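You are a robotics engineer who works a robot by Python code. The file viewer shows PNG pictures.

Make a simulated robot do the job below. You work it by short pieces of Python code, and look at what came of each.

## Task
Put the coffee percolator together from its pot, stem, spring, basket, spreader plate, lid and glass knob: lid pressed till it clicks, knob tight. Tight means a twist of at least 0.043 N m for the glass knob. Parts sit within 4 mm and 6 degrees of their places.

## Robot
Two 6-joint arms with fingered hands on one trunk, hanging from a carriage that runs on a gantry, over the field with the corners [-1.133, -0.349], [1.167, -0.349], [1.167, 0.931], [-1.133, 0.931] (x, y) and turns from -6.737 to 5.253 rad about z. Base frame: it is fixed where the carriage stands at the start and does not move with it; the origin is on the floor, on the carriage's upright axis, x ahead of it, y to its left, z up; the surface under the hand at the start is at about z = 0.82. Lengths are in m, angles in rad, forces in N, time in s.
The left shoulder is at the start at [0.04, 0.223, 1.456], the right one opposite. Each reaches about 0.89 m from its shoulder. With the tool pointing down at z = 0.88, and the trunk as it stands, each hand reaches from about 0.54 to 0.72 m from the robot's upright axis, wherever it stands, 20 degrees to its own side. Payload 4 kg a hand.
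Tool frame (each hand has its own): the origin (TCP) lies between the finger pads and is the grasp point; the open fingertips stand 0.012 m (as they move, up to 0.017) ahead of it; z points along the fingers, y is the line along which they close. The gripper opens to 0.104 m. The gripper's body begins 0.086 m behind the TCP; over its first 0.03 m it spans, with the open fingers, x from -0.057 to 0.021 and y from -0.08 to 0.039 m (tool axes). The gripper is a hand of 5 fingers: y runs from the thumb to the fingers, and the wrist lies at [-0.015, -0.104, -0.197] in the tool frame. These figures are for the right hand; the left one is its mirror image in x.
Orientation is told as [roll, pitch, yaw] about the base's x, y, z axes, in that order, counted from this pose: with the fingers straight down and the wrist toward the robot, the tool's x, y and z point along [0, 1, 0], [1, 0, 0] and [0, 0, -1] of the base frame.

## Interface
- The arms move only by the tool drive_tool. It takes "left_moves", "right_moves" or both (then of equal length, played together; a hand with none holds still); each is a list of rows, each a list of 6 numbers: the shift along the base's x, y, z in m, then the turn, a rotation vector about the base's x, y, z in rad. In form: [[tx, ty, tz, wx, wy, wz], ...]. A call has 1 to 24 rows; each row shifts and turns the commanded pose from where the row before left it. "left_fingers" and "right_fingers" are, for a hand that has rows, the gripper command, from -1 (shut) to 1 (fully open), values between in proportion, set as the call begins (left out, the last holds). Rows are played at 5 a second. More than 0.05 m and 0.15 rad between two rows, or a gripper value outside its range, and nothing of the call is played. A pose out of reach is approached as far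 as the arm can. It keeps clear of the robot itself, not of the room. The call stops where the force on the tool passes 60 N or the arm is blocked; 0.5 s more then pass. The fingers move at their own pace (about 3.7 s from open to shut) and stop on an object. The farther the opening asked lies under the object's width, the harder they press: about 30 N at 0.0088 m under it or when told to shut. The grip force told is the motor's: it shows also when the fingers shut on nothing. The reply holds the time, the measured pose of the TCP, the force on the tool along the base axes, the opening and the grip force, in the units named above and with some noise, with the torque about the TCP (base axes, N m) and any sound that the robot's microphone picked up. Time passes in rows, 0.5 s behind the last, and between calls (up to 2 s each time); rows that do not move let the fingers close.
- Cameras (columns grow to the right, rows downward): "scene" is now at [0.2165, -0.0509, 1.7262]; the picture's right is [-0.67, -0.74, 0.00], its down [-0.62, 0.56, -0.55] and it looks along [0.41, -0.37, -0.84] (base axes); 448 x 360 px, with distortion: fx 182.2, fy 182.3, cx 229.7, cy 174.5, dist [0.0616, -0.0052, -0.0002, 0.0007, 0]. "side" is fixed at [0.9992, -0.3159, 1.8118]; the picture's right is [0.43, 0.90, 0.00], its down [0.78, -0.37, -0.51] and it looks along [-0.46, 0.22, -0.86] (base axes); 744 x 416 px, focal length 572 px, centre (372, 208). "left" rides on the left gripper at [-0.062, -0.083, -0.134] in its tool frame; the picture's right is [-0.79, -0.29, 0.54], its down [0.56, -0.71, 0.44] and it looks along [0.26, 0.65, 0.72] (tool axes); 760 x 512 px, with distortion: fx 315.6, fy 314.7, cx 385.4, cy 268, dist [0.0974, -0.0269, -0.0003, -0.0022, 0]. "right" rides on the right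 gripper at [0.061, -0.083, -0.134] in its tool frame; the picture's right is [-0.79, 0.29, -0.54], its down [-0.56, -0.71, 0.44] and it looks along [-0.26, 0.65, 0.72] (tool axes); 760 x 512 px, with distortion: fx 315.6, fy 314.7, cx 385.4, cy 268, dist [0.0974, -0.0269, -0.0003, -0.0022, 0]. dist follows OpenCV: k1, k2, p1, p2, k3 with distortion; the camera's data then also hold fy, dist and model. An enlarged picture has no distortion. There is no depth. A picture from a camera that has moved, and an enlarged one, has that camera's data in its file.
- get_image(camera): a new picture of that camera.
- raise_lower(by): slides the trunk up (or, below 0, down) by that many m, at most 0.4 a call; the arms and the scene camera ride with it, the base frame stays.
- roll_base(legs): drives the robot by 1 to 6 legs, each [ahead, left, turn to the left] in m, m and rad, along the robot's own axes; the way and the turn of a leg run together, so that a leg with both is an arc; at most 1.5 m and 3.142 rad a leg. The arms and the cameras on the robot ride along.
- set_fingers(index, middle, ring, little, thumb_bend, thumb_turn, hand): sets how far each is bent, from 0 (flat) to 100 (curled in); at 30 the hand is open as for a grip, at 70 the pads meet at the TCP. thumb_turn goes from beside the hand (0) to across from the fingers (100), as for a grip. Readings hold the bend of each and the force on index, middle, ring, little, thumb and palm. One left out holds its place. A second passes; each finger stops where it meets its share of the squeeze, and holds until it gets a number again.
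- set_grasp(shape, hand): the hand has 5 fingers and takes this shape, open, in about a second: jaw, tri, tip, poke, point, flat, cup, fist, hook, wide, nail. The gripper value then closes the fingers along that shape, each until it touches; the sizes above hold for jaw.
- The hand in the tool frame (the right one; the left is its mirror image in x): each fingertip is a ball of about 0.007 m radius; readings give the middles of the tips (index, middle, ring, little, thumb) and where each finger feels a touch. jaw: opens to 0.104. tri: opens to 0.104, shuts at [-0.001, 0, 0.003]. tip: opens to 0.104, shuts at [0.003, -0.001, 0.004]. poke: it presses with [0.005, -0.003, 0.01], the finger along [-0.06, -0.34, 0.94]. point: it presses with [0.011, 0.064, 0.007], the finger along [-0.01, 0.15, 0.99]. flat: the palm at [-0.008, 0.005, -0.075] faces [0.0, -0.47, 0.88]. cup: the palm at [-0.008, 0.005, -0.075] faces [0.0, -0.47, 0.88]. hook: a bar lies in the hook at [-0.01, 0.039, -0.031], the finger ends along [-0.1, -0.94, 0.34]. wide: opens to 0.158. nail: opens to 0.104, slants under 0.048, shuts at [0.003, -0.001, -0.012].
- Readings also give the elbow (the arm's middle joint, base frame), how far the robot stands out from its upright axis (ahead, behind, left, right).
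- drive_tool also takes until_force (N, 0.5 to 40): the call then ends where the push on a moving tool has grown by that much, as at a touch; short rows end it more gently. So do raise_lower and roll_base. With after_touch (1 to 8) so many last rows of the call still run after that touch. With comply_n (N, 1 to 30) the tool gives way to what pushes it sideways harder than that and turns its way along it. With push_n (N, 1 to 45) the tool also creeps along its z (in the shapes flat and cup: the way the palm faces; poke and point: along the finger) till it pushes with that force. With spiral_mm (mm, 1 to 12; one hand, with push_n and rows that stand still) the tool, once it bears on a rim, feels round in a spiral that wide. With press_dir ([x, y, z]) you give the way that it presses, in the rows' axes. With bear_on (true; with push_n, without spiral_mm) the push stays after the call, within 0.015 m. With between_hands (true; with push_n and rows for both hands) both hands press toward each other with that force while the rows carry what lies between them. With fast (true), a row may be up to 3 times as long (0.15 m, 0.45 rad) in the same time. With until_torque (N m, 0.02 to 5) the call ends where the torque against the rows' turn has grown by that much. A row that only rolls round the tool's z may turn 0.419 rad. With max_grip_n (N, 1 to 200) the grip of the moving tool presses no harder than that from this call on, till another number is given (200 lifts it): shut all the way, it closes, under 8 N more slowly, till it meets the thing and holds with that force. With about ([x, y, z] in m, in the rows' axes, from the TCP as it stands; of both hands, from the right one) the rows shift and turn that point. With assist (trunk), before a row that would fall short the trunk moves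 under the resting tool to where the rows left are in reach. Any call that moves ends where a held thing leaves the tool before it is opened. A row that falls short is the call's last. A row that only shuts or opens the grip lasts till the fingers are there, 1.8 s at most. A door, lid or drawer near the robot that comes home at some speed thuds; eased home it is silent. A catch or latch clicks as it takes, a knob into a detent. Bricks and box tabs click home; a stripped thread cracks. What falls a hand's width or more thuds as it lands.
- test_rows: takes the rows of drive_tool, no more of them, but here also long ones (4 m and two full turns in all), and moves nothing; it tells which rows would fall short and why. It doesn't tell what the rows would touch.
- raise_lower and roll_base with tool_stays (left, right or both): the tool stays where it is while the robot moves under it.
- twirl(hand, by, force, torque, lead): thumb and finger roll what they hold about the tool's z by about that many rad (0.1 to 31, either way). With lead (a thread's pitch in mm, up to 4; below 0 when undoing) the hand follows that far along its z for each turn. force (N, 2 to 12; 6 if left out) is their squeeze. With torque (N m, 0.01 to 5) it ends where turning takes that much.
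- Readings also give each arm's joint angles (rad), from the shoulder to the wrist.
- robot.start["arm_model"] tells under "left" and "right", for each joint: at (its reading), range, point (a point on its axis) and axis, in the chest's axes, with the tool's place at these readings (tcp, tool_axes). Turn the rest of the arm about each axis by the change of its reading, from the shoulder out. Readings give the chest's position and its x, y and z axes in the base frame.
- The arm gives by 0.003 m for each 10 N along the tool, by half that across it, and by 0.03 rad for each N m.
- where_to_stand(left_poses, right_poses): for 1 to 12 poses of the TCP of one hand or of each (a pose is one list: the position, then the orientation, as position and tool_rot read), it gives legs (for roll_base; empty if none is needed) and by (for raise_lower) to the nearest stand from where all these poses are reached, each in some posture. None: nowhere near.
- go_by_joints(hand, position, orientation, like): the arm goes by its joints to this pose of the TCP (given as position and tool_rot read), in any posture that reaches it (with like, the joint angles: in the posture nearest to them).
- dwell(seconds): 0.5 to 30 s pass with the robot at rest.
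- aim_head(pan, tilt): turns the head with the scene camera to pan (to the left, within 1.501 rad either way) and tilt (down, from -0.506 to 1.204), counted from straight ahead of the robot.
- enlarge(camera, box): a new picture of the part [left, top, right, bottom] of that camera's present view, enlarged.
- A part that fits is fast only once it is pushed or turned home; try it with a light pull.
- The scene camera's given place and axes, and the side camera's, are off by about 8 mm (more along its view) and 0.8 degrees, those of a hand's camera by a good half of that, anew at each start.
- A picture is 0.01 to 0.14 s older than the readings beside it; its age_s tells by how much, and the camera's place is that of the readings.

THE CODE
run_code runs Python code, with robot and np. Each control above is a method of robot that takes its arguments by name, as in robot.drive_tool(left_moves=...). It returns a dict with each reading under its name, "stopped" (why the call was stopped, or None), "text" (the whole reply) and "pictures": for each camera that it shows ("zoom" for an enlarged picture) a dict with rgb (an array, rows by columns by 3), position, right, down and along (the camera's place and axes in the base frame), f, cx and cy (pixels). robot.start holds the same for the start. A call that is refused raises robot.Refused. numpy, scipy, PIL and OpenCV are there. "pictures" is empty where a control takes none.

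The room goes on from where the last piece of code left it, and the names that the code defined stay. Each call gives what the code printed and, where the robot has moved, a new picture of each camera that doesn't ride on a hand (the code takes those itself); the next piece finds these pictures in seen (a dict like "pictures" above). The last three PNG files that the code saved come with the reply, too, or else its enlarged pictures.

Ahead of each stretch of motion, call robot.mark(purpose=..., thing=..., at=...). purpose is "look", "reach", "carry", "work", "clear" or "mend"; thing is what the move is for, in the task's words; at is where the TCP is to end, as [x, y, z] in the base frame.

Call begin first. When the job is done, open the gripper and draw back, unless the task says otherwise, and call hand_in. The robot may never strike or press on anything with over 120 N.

Request:
begin()

```text
The code runs in /workdir/runs/start0.
time_s: 0.0
left_position: [0.5935, 0.4255, 1.1067]
left_tool_rot: [0.0, -0.002, -0.001]
left_force: [-0.1, 0.2, 0.6]
left_moment: [-0.02, 0.03, 0.0]
left_opening: 0.1035
left_grasp_force: 0.1
left_shape: jaw
left_bend: [30.0, 30.0, 30.0, 30.0, 30.0, 98.0]
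left_finger forces: [0.0, 0.0, 0.1, 0.1, 0.0, 0.1]
left_fingertips: [[-0.011, 0.0577, 0.0024], [0.0101, 0.0597, 0.0045], [0.0317, 0.059, 0.0], [0.055, 0.0542, -0.0186], [0.0005, -0.0597, 0.0014]]
left_joint angles: [0.438, 0.438, 0.0, 1.607, 0.436, -1.396, 0.016]
left_elbow: [0.2008, 0.3669, 1.1879]
right_position: [0.4188, -0.3794, 1.1555]
right_tool_rot: [0.0, 0.0, -0.001]
right_force: [-0.5, -0.8, -0.2]
right_moment: [-0.01, 0.0, 0.01]
right_opening: 0.1036
right_grasp_force: 0.0
right_shape: jaw
right_bend: [30.0, 30.0, 30.0, 30.0, 30.0, 98.0]
right_finger forces: [0.1, 0.0, 0.0, 0.0, 0.1, 0.0]
right_fingertips: [[0.0111, 0.0585, 0.0032], [-0.0103, 0.0584, 0.0043], [-0.0315, 0.0585, -0.0001], [-0.0554, 0.0544, -0.0187], [0.0004, -0.0592, 0.0014]]
right_joint angles: [-0.485, 1.48, 0.0, 2.367, 0.564, -0.922, 1.105]
right_elbow: [0.0505, -0.5652, 1.4124]
trunk travel left (down, up): [-0.709, 0.091]
robot x, y, heading: [-0.0004, -0.0014, -0.004]
stands out: [0.668, 0.094, 0.487, 0.638]
chest position: [0.0004, 0.0006, 1.4576]
chest axes: [[1.0, 0.0, 0.0], [0.0, 1.0, 0.0], [0.0, 0.0, 1.0]]
head pan, tilt: [-0.733, 0.99]
at 0 s; pictures: scene, side
```

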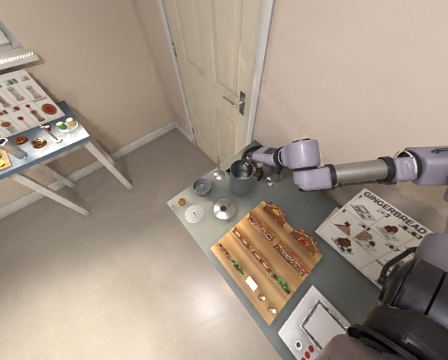

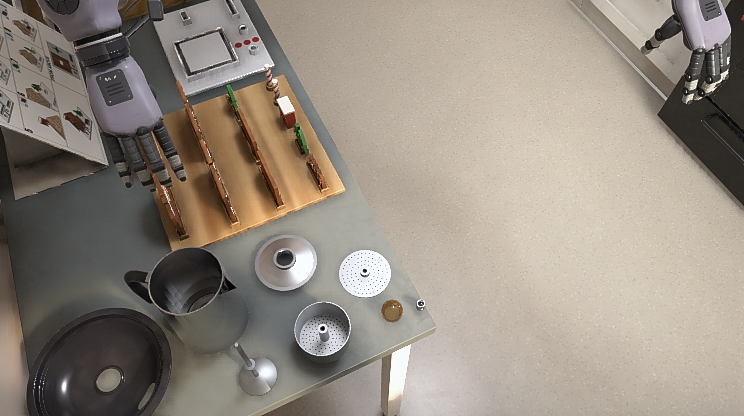

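```python
print(robot.start.keys())
for k,v in robot.start['pictures'].items():
    print(k,{a:(b if a!='rgb' else b.shape) for a,b in v.items()})
print(robot.start['arm_model'])
r=robot.enlarge(camera='side',box=[110,215,460,415])
r2=robot.enlarge(camera='scene',box=[160,130,290,235])
print(r['text'])
```

```text
dict_keys(['stopped', 'text', 'time_s', 'left_position', 'left_tool_rot', 'left_force', 'left_moment', 'left_opening', 'left_grasp_force', 'left_shape', 'left_bend', 'left_finger forces', 'left_fingertips', 'left_joint angles', 'left_elbow', 'right_position', 'right_tool_rot', 'right_force', 'right_moment', 'right_opening', 'right_grasp_force', 'right_shape', 'right_bend', 'right_finger forces', 'right_fingertips', 'right_joint angles', 'right_elbow', 'trunk travel left (down, up)', 'robot x, y, heading', 'stands out', 'chest position', 'chest axes', 'head pan, tilt', 'pictures', 'arm_model'])
scene {'position': array([ 0.2165, -0.0509,  1.7262]), 'right': array([-0.6693, -0.743 ,  0.    ]), 'down': array([-0.621 ,  0.5595, -0.549 ]), 'along': array([ 0.4079, -0.3675, -0.8358]), 'f': 182.2, 'cx': 229.7, 'cy': 174.5, 'fy': 182.3, 'dist': array([ 0.0616, -0.0052, -0.0002,  0.0007,  0.    ]), 'model': 'radial', 'age_s': 0.119, 'rgb': (360, 448, 3)}
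right {'position': array([ 0.3367, -0.3203,  1.2888]), 'right': array([ 0.2888, -0.7885,  0.5429]), 'down': array([-0.7057, -0.5586, -0.4359]), 'along': array([ 0.647 , -0.2573, -0.7178]), 'f': 315.6, 'cx': 385.4, 'cy': 268.0, 'fy': 314.7, 'dist': array([ 0.0974, -0.0269, -0.0003, -0.0022,  0.    ]), 'model': 'radial', 'age_s': 0.121, 'rgb': (512, 760, 3)}
left {'position': array([0.5082, 0.3621, 1.2397]), 'right': array([-0.2879, -0.7894, -0.5423]), 'down': array([-0.7063,  0.5574, -0.4362]), 'along': array([ 0.6466,  0.2575, -0.7181]), 'f': 315.6, 'cx': 385.4, 'cy': 268.0, 'fy': 314.7, 'dist': array([ 0.0974, -0.0269, -0.0003, -0.0022,  0.    ]), 'model': 'radial', 'age_s': 0.1, 'rgb': (512, 760, 3)}
side {'position': array([ 0.9992, -0.3159,  1.8118]), 'right': array([0.4329, 0.9014, 0.    ]), 'down': array([ 0.775 , -0.3722, -0.5107]), 'along': array([-0.4603,  0.2211, -0.8598]), 'f': 571.5, 'cx': 372.0, 'cy': 208.0, 'age_s': 0.118, 'rgb': (416, 744, 3)}
{'left': {'at': [0.43773, 0.43843, 0.0, 1.60762, 0.43546, -1.39609, 0.01588], 'range': [[-1.15192, 2.96706], [-0.40143, 2.56563], [0.0, 0.0], [0.03491, 2.51327], [-2.86234, 2.86234], [-2.00713, 2.00713], [-3.00197, 3.00197]], 'point': [[0.04, 0.1524, 0.0], [0.04, 0.223, 0.0], [0.0796, 0.2668, -0.0846], [0.1995, 0.3691, -0.2693], [0.3002, 0.3804, -0.2488], [0.4881, 0.4397, -0.1529], [0.5212, 0.4397, -0.1969]], 'axis': [[0.0, -1.0, 0.0], [0.9057, 0.0, 0.4239], [0.0, 0.0, 0.0], [0.18, -0.9054, -0.3846], [-0.891, 0.0156, -0.4537], [-0.0127, -0.9999, -0.0096], [-0.6018, 0.0, 0.7986]], 'slides': [False, False, False, False, False, False, False], 'tcp': [0.5925, 0.4247, -0.3502], 'tool_axes': [[0.0, 1.0, 0.0], [1.0, 0.0, 0.0], [0.0, 0.0, -1.0]]}, 'right': {'at': [-0.48433, 1.47917, 0.0, 2.36649, 0.56304, -0.92084, 1.10479],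 'range': [[-1.15192, 2.96706], [-0.40143, 2.56563], [0.0, 0.0], [0.03491, 2.51327], [-2.86234, 2.86234], [-2.00713, 2.00713], [-3.00197, 3.00197]], 'point': [[0.04, -0.1523, 0.0], [0.04, -0.223, 0.0], [0.0356, -0.3258, -0.0083], [0.0521, -0.5657, -0.0419], [0.1346, -0.5165, -0.0802], [0.3157, -0.3952, -0.1029], [0.3488, -0.3952, -0.1468]], 'axis': [[0.0, -1.0, 0.0], [-0.885, 0.0, 0.4656], [0.0, 0.0, 0.0], [0.4637, -0.0914, 0.8813], [0.6497, 0.7113, -0.2681], [0.7136, -0.4493, 0.5374], [0.6016, 0.0002, -0.7988]], 'slides': [False, False, False, False, False, False, False], 'tcp': [0.4201, -0.3801, -0.3001], 'tool_axes': [[0.0, 1.0, 0.0002], [1.0, 0.0, -0.0002], [-0.0002, 0.0002, -1.0]]}}
2.08 times; it has an f, cx and cy of its own
at 0 s; pictures: 002_zoom.png, 003_zoom.png
```

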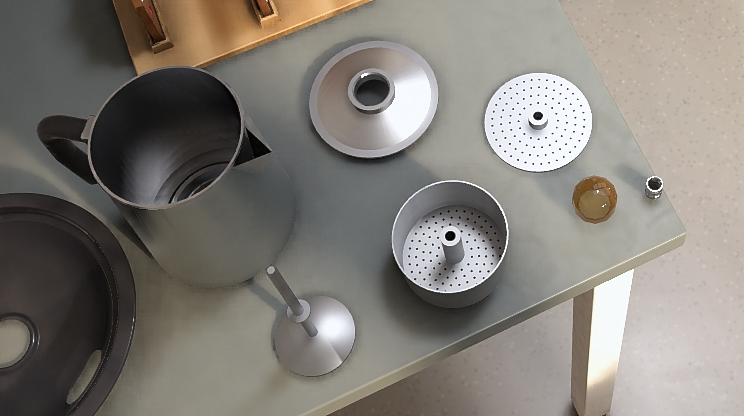

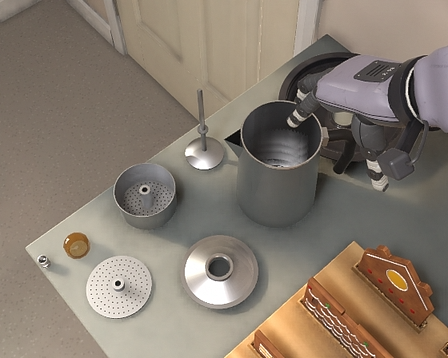

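```python
from PIL import Image
import cv2
def save(p,name,s=1):
    im=Image.fromarray(p['rgb'] if isinstance(p,dict) else p)
    if s!=1: im=im.resize((int(im.width*s),int(im.height*s)),Image.LANCZOS)
    im.save(name)
def zoom(cam,box):
    return robot.enlarge(camera=cam,box=[int(b) for b in box])['pictures']['zoom']
def img(cam):
    return robot.get_image(camera=cam)['pictures'][cam]
R0=img('right'); save(R0,'r.png')
zs1=zoom('side',[330,240,450,330]); save(zs1,'a.png',1.5)
zs2=zoom('side',[215,290,365,405]); save(zs2,'b.png',1.5)
print(zs1['rgb'].shape,zs2['rgb'].shape, {k:v for k,v in zs1.items() if k!='rgb'})
```

```text
(416, 744, 3) (416, 744, 3) {'position': array([ 0.9992, -0.3159,  1.8118]), 'right': array([0.4329, 0.9014, 0.    ]), 'down': array([ 0.775 , -0.3722, -0.5107]), 'along': array([-0.4603,  0.2211, -0.8598]), 'f': 2641.5, 'cx': 288.8, 'cy': -147.9, 'age_s': 0.118}
at 0 s; pictures: r.png, a.png, b.png
```

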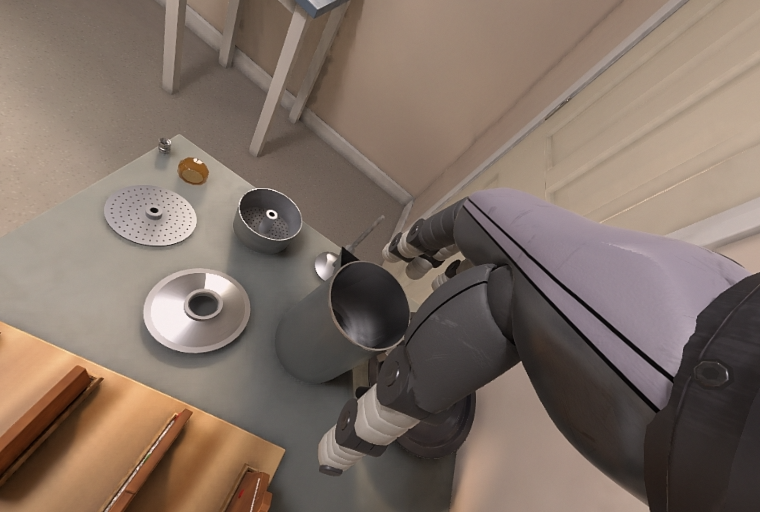

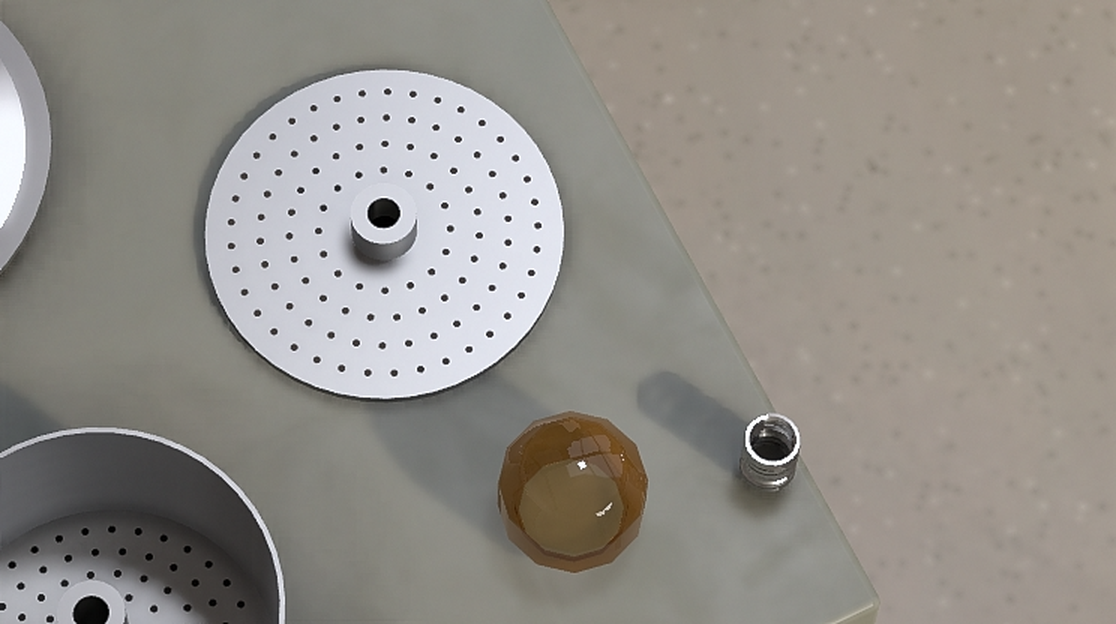

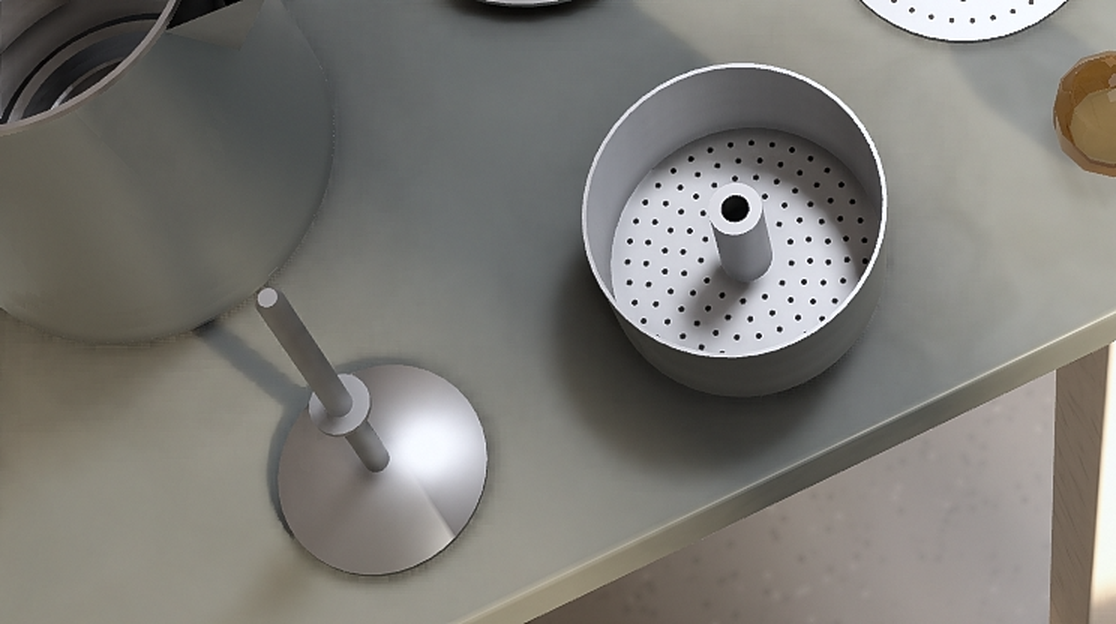

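```python
zr1=zoom('right',[95,120,245,250]); save(zr1,'a.png',1.5)
zr2=zoom('right',[220,170,400,300]); save(zr2,'b.png',1.5)
zr3=zoom('right',[130,255,270,365]); save(zr3,'c.png',1.5)
```

```text
at 0 s; pictures: a.png, b.png, c.png
```

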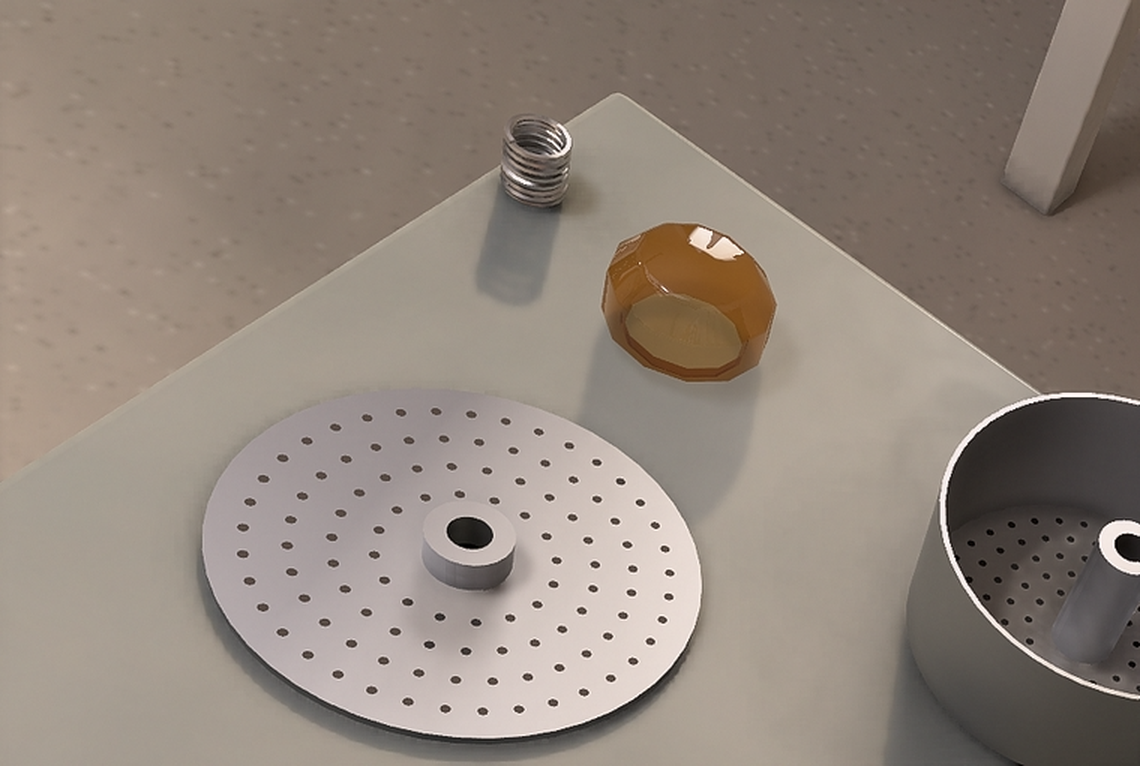

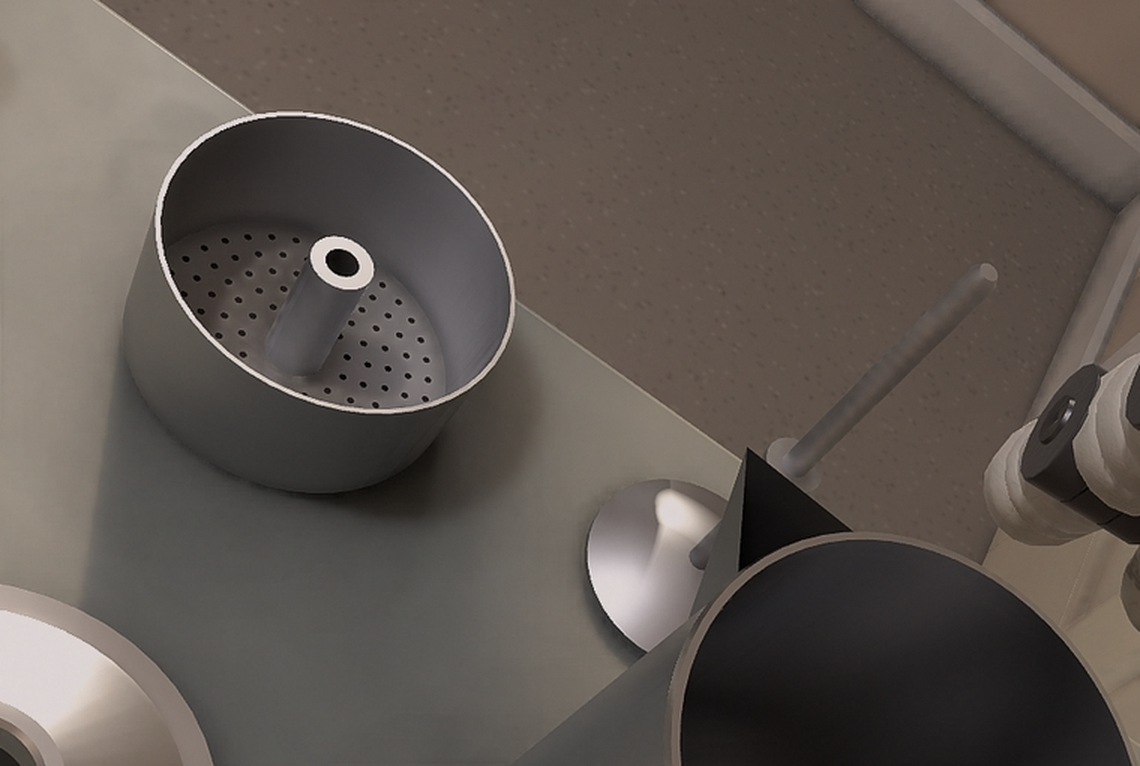

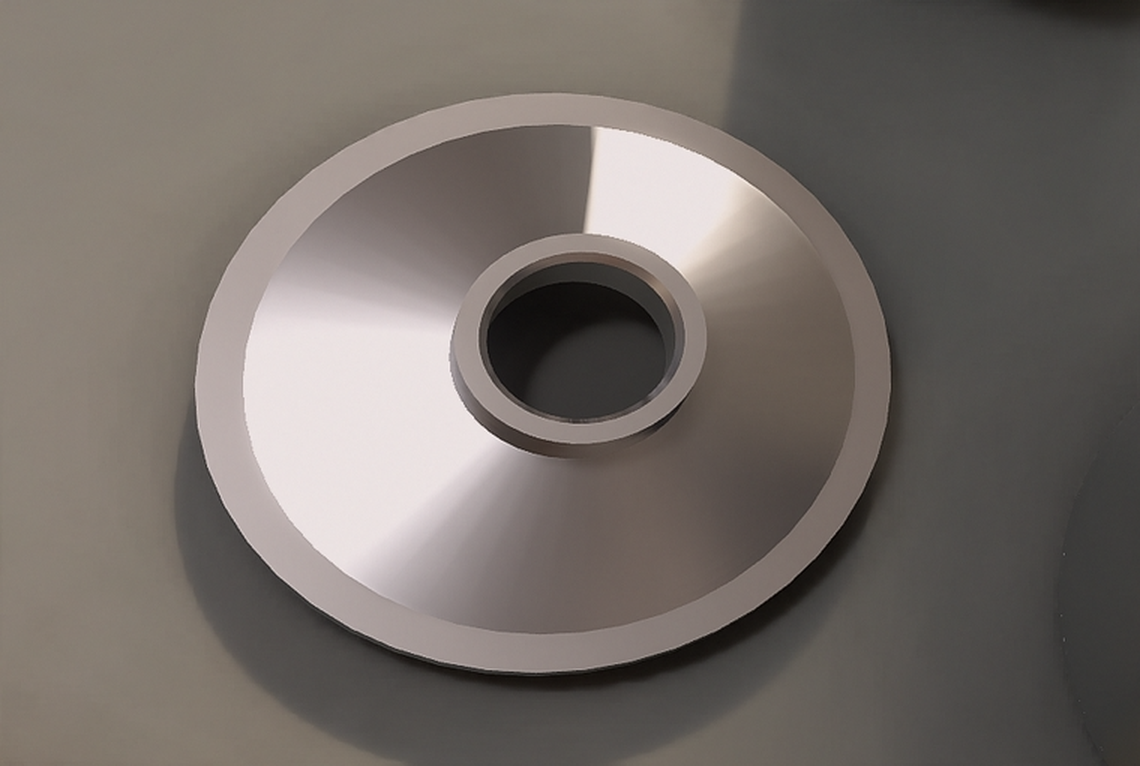

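```python
zr4=zoom('right',[265,240,435,390]); save(zr4,'a.png',1.5)
zs3=zoom('side',[115,230,325,360]); save(zs3,'b.png',1.5)
zc1=zoom('scene',[205,145,275,200]); save(zc1,'c.png',2)
```

```text
at 0 s; pictures: a.png, b.png, c.png
```

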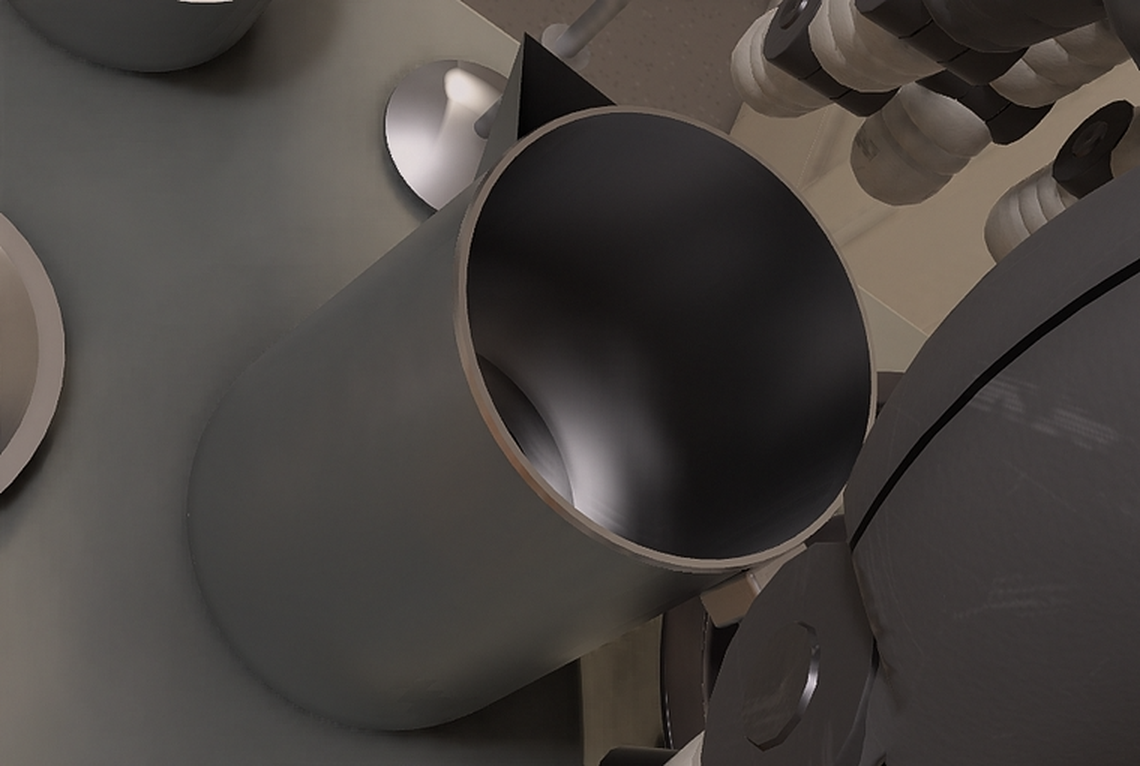

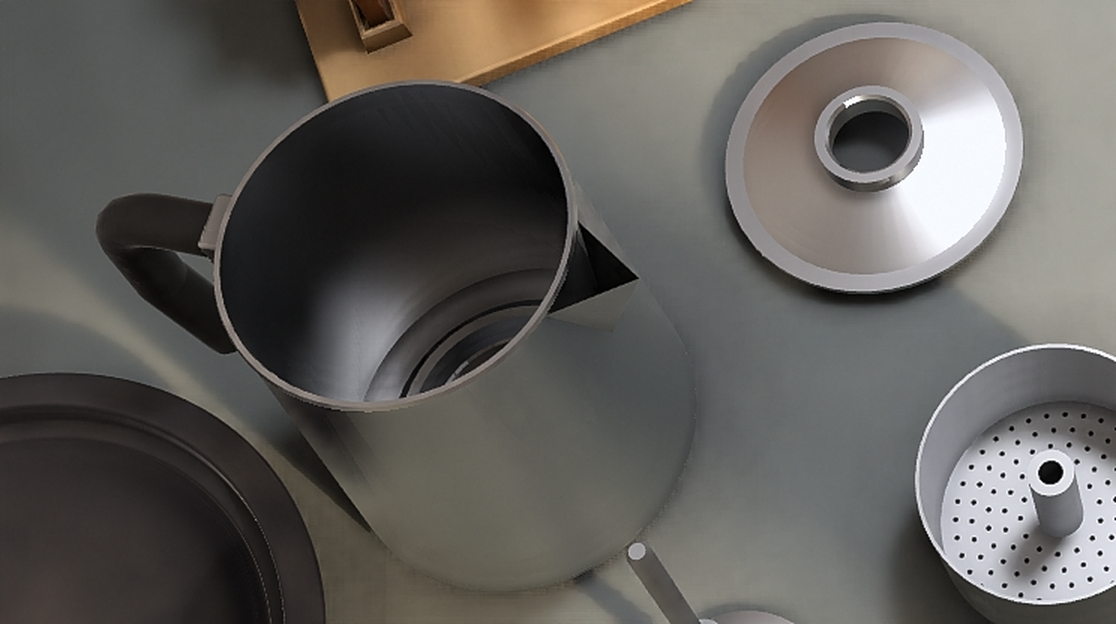

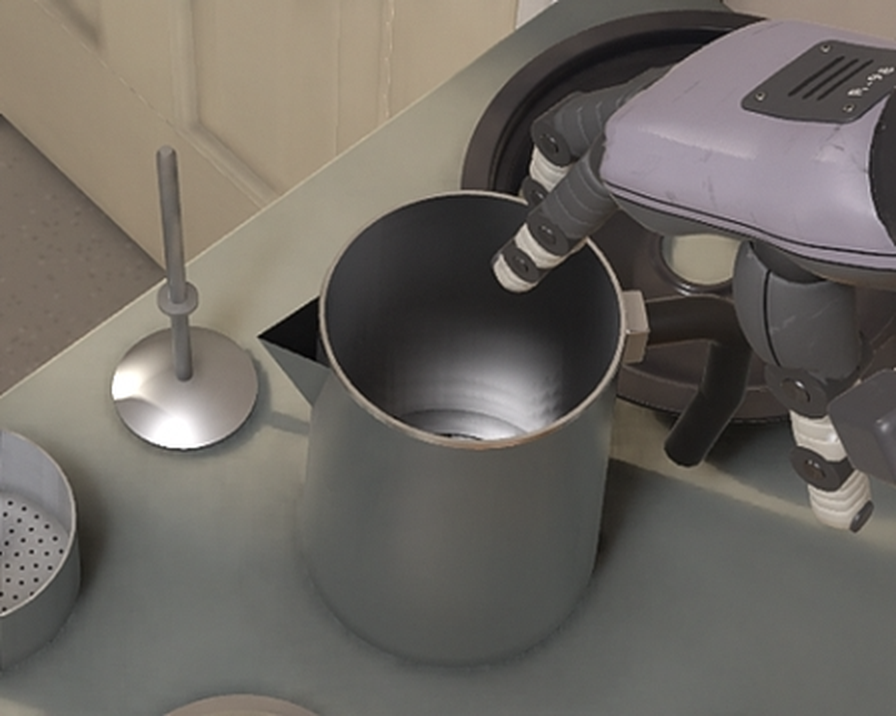

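```python
from scipy.spatial.transform import Rotation as Rot
from scipy.optimize import least_squares
np.set_printoptions(precision=4,suppress=True,linewidth=160)
def camR(p): 
    M=np.array([p['right'],p['down'],p['along']],float).T
    u,s,vt=np.linalg.svd(M); return u@vt
def Kd(p):
    K=np.array([[p['f'],0,p['cx']],[0,p.get('fy',p['f']),p['cy']],[0,0,1.]])
    return K,np.array(p.get('dist',np.zeros(5)),float)
def ray(p,uv):
    K,d=Kd(p)
    n=cv2.undistortPoints(np.array([[uv]],float),K,d)[0,0]
    v=camR(p)@np.array([n[0],n[1],1.]); return np.array(p['position'],float),v/np.linalg.norm(v)
def proj(p,X):
    X=np.atleast_2d(np.array(X,float)); K,d=Kd(p)
    c=(X-p['position'])@camR(p)
    x=c[:,0]/c[:,2]; y=c[:,1]/c[:,2]; r2=x*x+y*y
    k=1+d[0]*r2+d[1]*r2**2+d[4]*r2**3
    xd=x*k+2*d[2]*x*y+d[3]*(r2+2*x*x); yd=y*k+d[2]*(r2+2*y*y)+2*d[3]*x*y
    return np.c_[K[0,0]*xd+K[0,2],K[1,1]*yd+K[1,2]]
def tri(obs):
    A=np.zeros((3,3));b=np.zeros(3);rs=[ray(p,uv) for p,uv in obs]
    for o,d in rs:
        M=np.eye(3)-np.outer(d,d);A+=M;b+=M@o
    X=np.linalg.solve(A,b)
    return X,np.array([np.linalg.norm(np.cross(X-o,d)) for o,d in rs])
def onz(p,uv,z):
    o,d=ray(p,uv); return o+d*(z-o[2])/d[2]
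A=np.array
zc2=zoom('scene',[163,175,220,228]); save(zc2,'a.png',2)
zc3=zoom('scene',[195,180,250,228]); save(zc3,'b.png',2)
F={'stem':[(zs2,A([267,297])/1.5),(zr2,A([988,272])/1.5),(zc1,A([166,152])/2)],
'btube':[(zs2,A([735,208])/1.5),(zr2,A([342,262])/1.5)],
'hub':[(zs1,A([384,212])/1.5),(zr1,A([469,532])/1.5)],
'spring':[(zs1,A([772,438])/1.5),(zr1,A([538,136])/1.5)],
'lid':[(zs3,A([869,134])/1.5),(zr3,A([581,338])/1.5)],
'spout':[(zs3,A([638,278])/1.5),(zr2,A([748,447])/1.5),(zc1,A([258,336])/2)],
'corner':[(zs1,A([876,603])/1.5),(zr1,A([617,94])/1.5)]}
for k,v in F.items(): print(k,*tri(v))
```

```text
stem [ 0.6858 -0.3914  0.9984] [0.0076 0.0069 0.0094]
btube [ 0.6724 -0.2571  0.8657] [0.0046 0.0046]
hub [ 0.5923 -0.1391  0.83  ] [0.0046 0.0046]
spring [ 0.697  -0.0769  0.8363] [0.0049 0.0049]
lid [ 0.5074 -0.2654  0.8413] [0.0043 0.0043]
spout [ 0.5986 -0.3625  0.994 ] [0.0077 0.0061 0.0086]
corner [ 0.7421 -0.0683  0.8155] [0.0044 0.0044]
at 0 s; pictures: a.png, b.png
```

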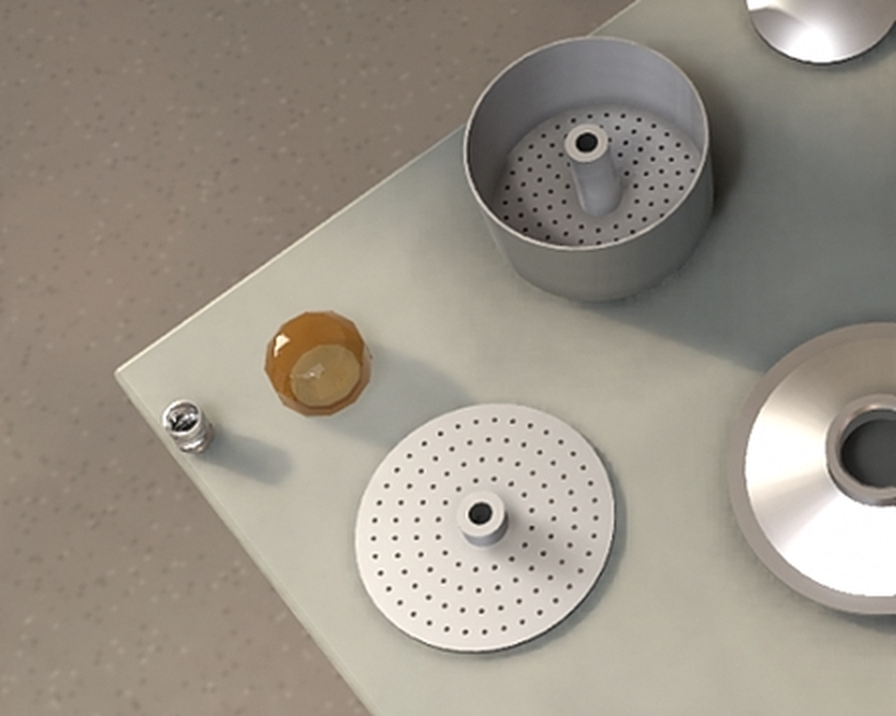

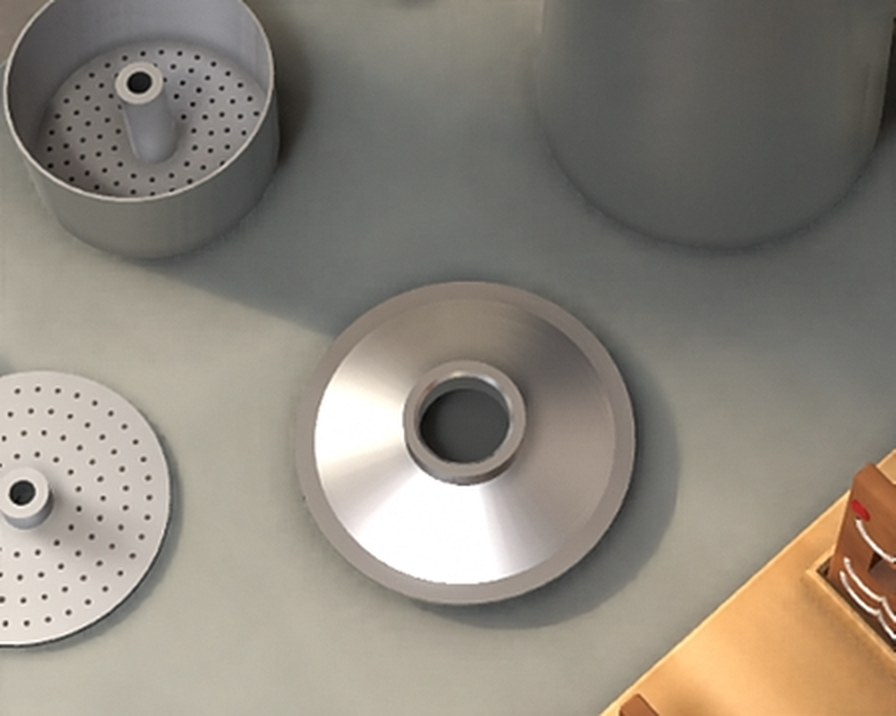

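```python
for p in [zs1,zs2,zs3]: p['cam']='side'
for p in [zr1,zr2,zr3,zr4,R0]: p['cam']='right'
for p in [zc1,zc2,zc3]: p['cam']='scene'
def zoom(cam,box):
    p=robot.enlarge(camera=cam,box=[int(round(b)) for b in box])['pictures']['zoom']; p['cam']=cam; return p
def img(cam):
    p=robot.get_image(camera=cam)['pictures'][cam]; p['cam']=cam; return p
F['btube'].append((zc2,A([587,142])/2))
F['hub'].append((zc2,A([481,513])/2))
F['spring'].append((zc2,A([182,417])/2))
F['lid'].append((zc3,A([464.5,418])/2))
F['corner'].append((zc2,A([116,373])/2))
CE={c:np.zeros(6) for c in ['side','scene','right','left']}
def cor(p,ce=None):
    e=(ce or CE)[p['cam']]; q=dict(p); R=camR(p)
    q['position']=A(p['position'])+R@e[:3]; R2=R@Rot.from_rotvec(e[3:]).as_matrix()
    q['right'],q['down'],q['along']=R2.T; return q
SIG={'side':[.005,.005,.009,.009,.009,.009],'scene':[.005,.005,.009,.009,.009,.009],'right':[.003,.003,.005,.005,.005,.005]}
def bundle(F,extra=None):
    cams=list(SIG); names=list(F)
    x0=np.r_[np.concatenate([CE[c] for c in cams]),np.concatenate([tri([(cor(p),uv) for p,uv in F[n]])[0] for n in names])]
    def unpack(x):
        return {c:x[6*i:6*i+6] for i,c in enumerate(cams)},{n:x[6*len(cams)+3*i:6*len(cams)+3*i+3] for i,n in enumerate(names)}
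    def res(x):
        ce,P=unpack(x); r=[ce[c]/A(SIG[c]) for c in cams]
        for n in names:
            for p,uv in F[n]:
                o,d=ray(cor(p,ce),uv); r.append(np.cross(P[n]-o,d)/0.0004)
        if extra: r.append(extra(ce,P))
        return np.concatenate(r)
    s=least_squares(res,x0,x_scale=0.001); ce,P=unpack(s.x); CE.update(ce)
    return P,s
P,s=bundle(F)
print(CE)
for k,v in F.items(): print(k,*tri([(cor(p),uv) for p,uv in v]))
print(R0['position'],zr1['position'],zr2['position'],zr1['along'],zr2['along'])
print(robot.get_image(camera='right')['text'])
```

```text
{'side': array([-0.0032,  0.0021, -0.0054, -0.0014, -0.0025,  0.0006]), 'scene': array([-0.0001,  0.0026,  0.006 , -0.0107, -0.0016,  0.0027]), 'right': array([-0.0004, -0.001 , -0.0028,  0.0018,  0.0016, -0.0036]), 'left': array([0., 0., 0., 0., 0., 0.])}
stem [ 0.6856 -0.392   0.9922] [0.     0.0001 0.0001]
btube [ 0.6737 -0.2602  0.8657] [0.0001 0.0001 0.0002]
hub [ 0.5924 -0.1421  0.83  ] [0.0001 0.0001 0.0001]
spring [ 0.6974 -0.0795  0.8363] [0.0002 0.0003 0.0002]
lid [ 0.5078 -0.2687  0.8407] [0.0002 0.0002 0.0001]
spout [ 0.598  -0.363   0.9875] [0.0001 0.0001 0.    ]
corner [ 0.7426 -0.0708  0.8153] [0.0003 0.0003 0.0001]
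[ 0.3367 -0.3203  1.2888] [ 0.3367 -0.3203  1.2888] [ 0.3367 -0.3203  1.2888] [ 0.647  -0.2573 -0.7178] [ 0.647  -0.2573 -0.7178]
taken
at 0 s; pictures: none, as the robot has not moved
```

```python
def circ(obs,z=None,c=None,z0=0.85):
    # obs: list of (pic, pts, scale)
    rs=[ray(cor(p),A(uv)/s) for p,pts,s in obs for uv in pts]
    def pts(z): return A([o+d*(z-o[2])/d[2] for o,d in rs])
    m=pts(z or z0).mean(0)
    def un(x):
        return (x[0] if c is None else c[0],x[1] if c is None else c[1],x[2] if z is None else z,x[3])
    def res(x):
        a,b,zz,r=un(x); q=pts(zz); return np.hypot(q[:,0]-a,q[:,1]-b)-r
    s=least_squares(res,[m[0],m[1],z0,0.03]); return A(un(s.x)),np.abs(s.fun).max().round(5)
print('pot rim outer',circ([(zs3,[(420,80),(214,268),(368,411),(578,210),(540,125),(250,368)],1.5),(zr4,[(630,105),(456,290),(708,568),(876,390),(530,474)],1.5),(zc1,[(470,190),(318,315),(478,446),(626,318)],2)],z0=.99))
print('pot rim inner',circ([(zr4,[(630,112),(467,290),(708,558),(870,390)],1.5),(zs3,[(420,84),(221,268),(368,402),(569,212)],1.5)],z0=.99))
print('pot base',circ([(zr4,[(188,515),(390,731),(250,668),(205,425)],1.5),(zs3,[(695,405),(490,592),(640,530),(400,560)],1.5),(zc1,[(450,665),(303,540),(560,625),(350,625)],2)],z0=.82))
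print('basket rim',circ([(zs2,[(740,63),(582,215),(730,357),(888,205)],1.5),(zr2,[(290,111),(155,215),(375,414),(516,300)],1.5),(zc2,[(588,36),(464,145),(585,250),(710,140)],2)]))
print('basket base',circ([(zs2,[(745,396),(670,377),(830,367)],1.5),(zr2,[(320,493),(124,330),(200,448),(400,470)],1.5),(zc2,[(598,300),(530,282),(680,268)],2)]))
print('basket tube',circ([(zr2,[(310,258),(338,236),(375,268),(346,290)],1.5)],z=.8657), circ([(zr2,[(325,260),(340,248),(359,264),(344,276)],1.5)],z=.8657))
print('plate',circ([(zs1,[(385,69),(205,235),(383,398),(564,232)],1.5),(zr1,[(202,540),(420,388),(702,580),(490,737)],1.5),(zc2,[(495,404),(356,533),(475,650),(615,520)],2)]))
print('hub',circ([(zr1,[(422,530),(467,500),(516,535),(470,565)],1.5)],z=.83), circ([(zr1,[(446,531),(468,516),(493,533),(470,549)],1.5)],z=.83))
print('hub base',circ([(zr1,[(470,590),(440,582),(500,581)],1.5),(zs1,[(385,261),(360,250)],1.5)],c=P['hub']))
print('lid outer',circ([(zr3,[(550,93),(195,390),(540,672),(891,370)],1.5),(zs3,[(885,21),(725,170),(865,290),(1023,148)],1.5),(zc3,[(468,281),(297,440),(465,603),(635,443)],2)]))
print('lid cone',circ([(zr3,[(555,124),(243,385),(540,633),(855,370)],1.5),(zs3,[(885,37),(743,170),(865,274),(1006,148)],1.5)]))
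print('lid collar',circ([(zr3,[(582,233),(454,342),(578,443),(707,335)],1.5),(zs3,[(872,85),(814,137),(866,183),(923,131)],1.5)]))
print('lid collar in',circ([(zr3,[(582,252),(478,340),(579,424),(683,336)],1.5)],z=.8407),circ([(zr3,[(582,262),(486,343),(672,338),(510,290)],1.5)],z=.8395))
print('lid collar base',circ([(zr3,[(572,458),(450,360),(490,432),(650,435)],1.5),(zs3,[(868,192)],1.5)],c=P['lid']))
print('stem foot',circ([(zs2,[(390,364),(278,478),(375,574),(487,460)],1.5),(zc1,[(112,390),(185,449),(258,388),(200,327)],2),(zr2,[(588,550),(660,479),(625,632)],1.5)]))
print('stem collar',circ([(zs2,[(309,407),(338,435),(370,402),(350,375)],1.5),(zc1,[(158,297),(178,313),(198,297)],2)],z0=.88))
print('spring',circ([(zs1,[(772,413),(745,439),(772,464),(799,438)],1.5),(zr1,[(506,134),(538,114),(572,139),(540,159)],1.5)]))
print('spring in',circ([(zs1,[(772,419),(751,439),(772,458),(793,438)],1.5)],z=.8363))
print('spring base',circ([(zs1,[(768,491),(745,478),(790,478)],1.5),(zr1,[(534,208),(510,198),(560,201)],1.5)],c=P['spring']))
print('knob base',circ([(zs1,[(574,572),(536,563),(611,560),(509,537)],1.5),(zr1,[(689,381),(728,380),(758,364),(641,366),(611,341)],1.5),(zc2,[(305,415),(333,415),(357,400),(281,402)],2)]))
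print('knob in',circ([(zs1,[(520,508),(622,506),(572,556),(570,460)],1.5),(zr1,[(622,322),(748,345),(690,370),(675,295)],1.5),(zc2,[(290,376),(360,374),(325,344),(325,406)],2)]))
print('stem dia',np.linalg.norm(onz(cor(zs2),A([256,301])/1.5,.99)-onz(cor(zs2),A([282,293])/1.5,.99)))
zk=zoom('right',[150,130,220,190]); save(zk,'a.png',1.5)
zk2=zoom('side',[370,290,435,330]); save(zk2,'b.png',1.5)
```

```text
pot rim outer (array([ 0.5515, -0.4297,  0.9877,  0.0583]), np.float64(0.00099))
pot rim inner (array([ 0.5511, -0.4295,  0.9886,  0.0558]), np.float64(0.00064))
pot base (array([ 0.5521, -0.4297,  0.8183,  0.0653]), np.float64(0.00123))
basket rim (array([ 0.6737, -0.2602,  0.8673,  0.0483]), np.float64(0.00045))
basket base (array([ 0.6742, -0.2601,  0.8185,  0.0462]), np.float64(0.00102))
basket tube (array([ 0.6734, -0.2604,  0.8657,  0.0087]), np.float64(2e-05)) (array([ 0.6736, -0.2601,  0.8657,  0.0046]), np.float64(2e-05))
plate (array([ 0.5926, -0.1421,  0.8188,  0.049 ]), np.float64(0.0004))
hub (array([ 0.5926, -0.1422,  0.83  ,  0.0091]), np.float64(0.0)) (array([ 0.5926, -0.1423,  0.83  ,  0.0046]), np.float64(3e-05))
hub base (array([ 0.5924, -0.1421,  0.8192,  0.0092]), np.float64(0.00048))
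lid outer (array([ 0.5079, -0.2688,  0.8244,  0.0589]), np.float64(0.00053))
lid cone (array([ 0.5083, -0.2688,  0.8244,  0.0519]), np.float64(0.00045))
lid collar (array([ 0.5081, -0.269 ,  0.8417,  0.0211]), np.float64(0.0003))
lid collar in (array([ 0.5083, -0.2687,  0.8407,  0.0171]), np.float64(0.00011)) (array([ 0.5083, -0.2685,  0.8395,  0.0154]), np.float64(0.00016))
lid collar base (array([ 0.5078, -0.2687,  0.831 ,  0.0203]), np.float64(0.00032))
stem foot (array([ 0.6874, -0.3916,  0.8189,  0.0332]), np.float64(0.00037))
stem collar (array([ 0.687 , -0.392 ,  0.891 ,  0.0089]), np.float64(0.0005))
spring (array([ 0.6974, -0.0796,  0.8362,  0.0073]), np.float64(0.00056))
spring in (array([ 0.6974, -0.0793,  0.8363,  0.0054]), np.float64(5e-05))
spring base (array([ 0.6974, -0.0795,  0.8163,  0.0068]), np.float64(0.00024))
knob base (array([ 0.685 , -0.1314,  0.8213,  0.0194]), np.float64(0.00048))
knob in (array([ 0.6855, -0.1316,  0.8172,  0.0135]), np.float64(0.00149))
stem dia 0.007135058651028273
at 0 s; pictures: a.png, b.png
```

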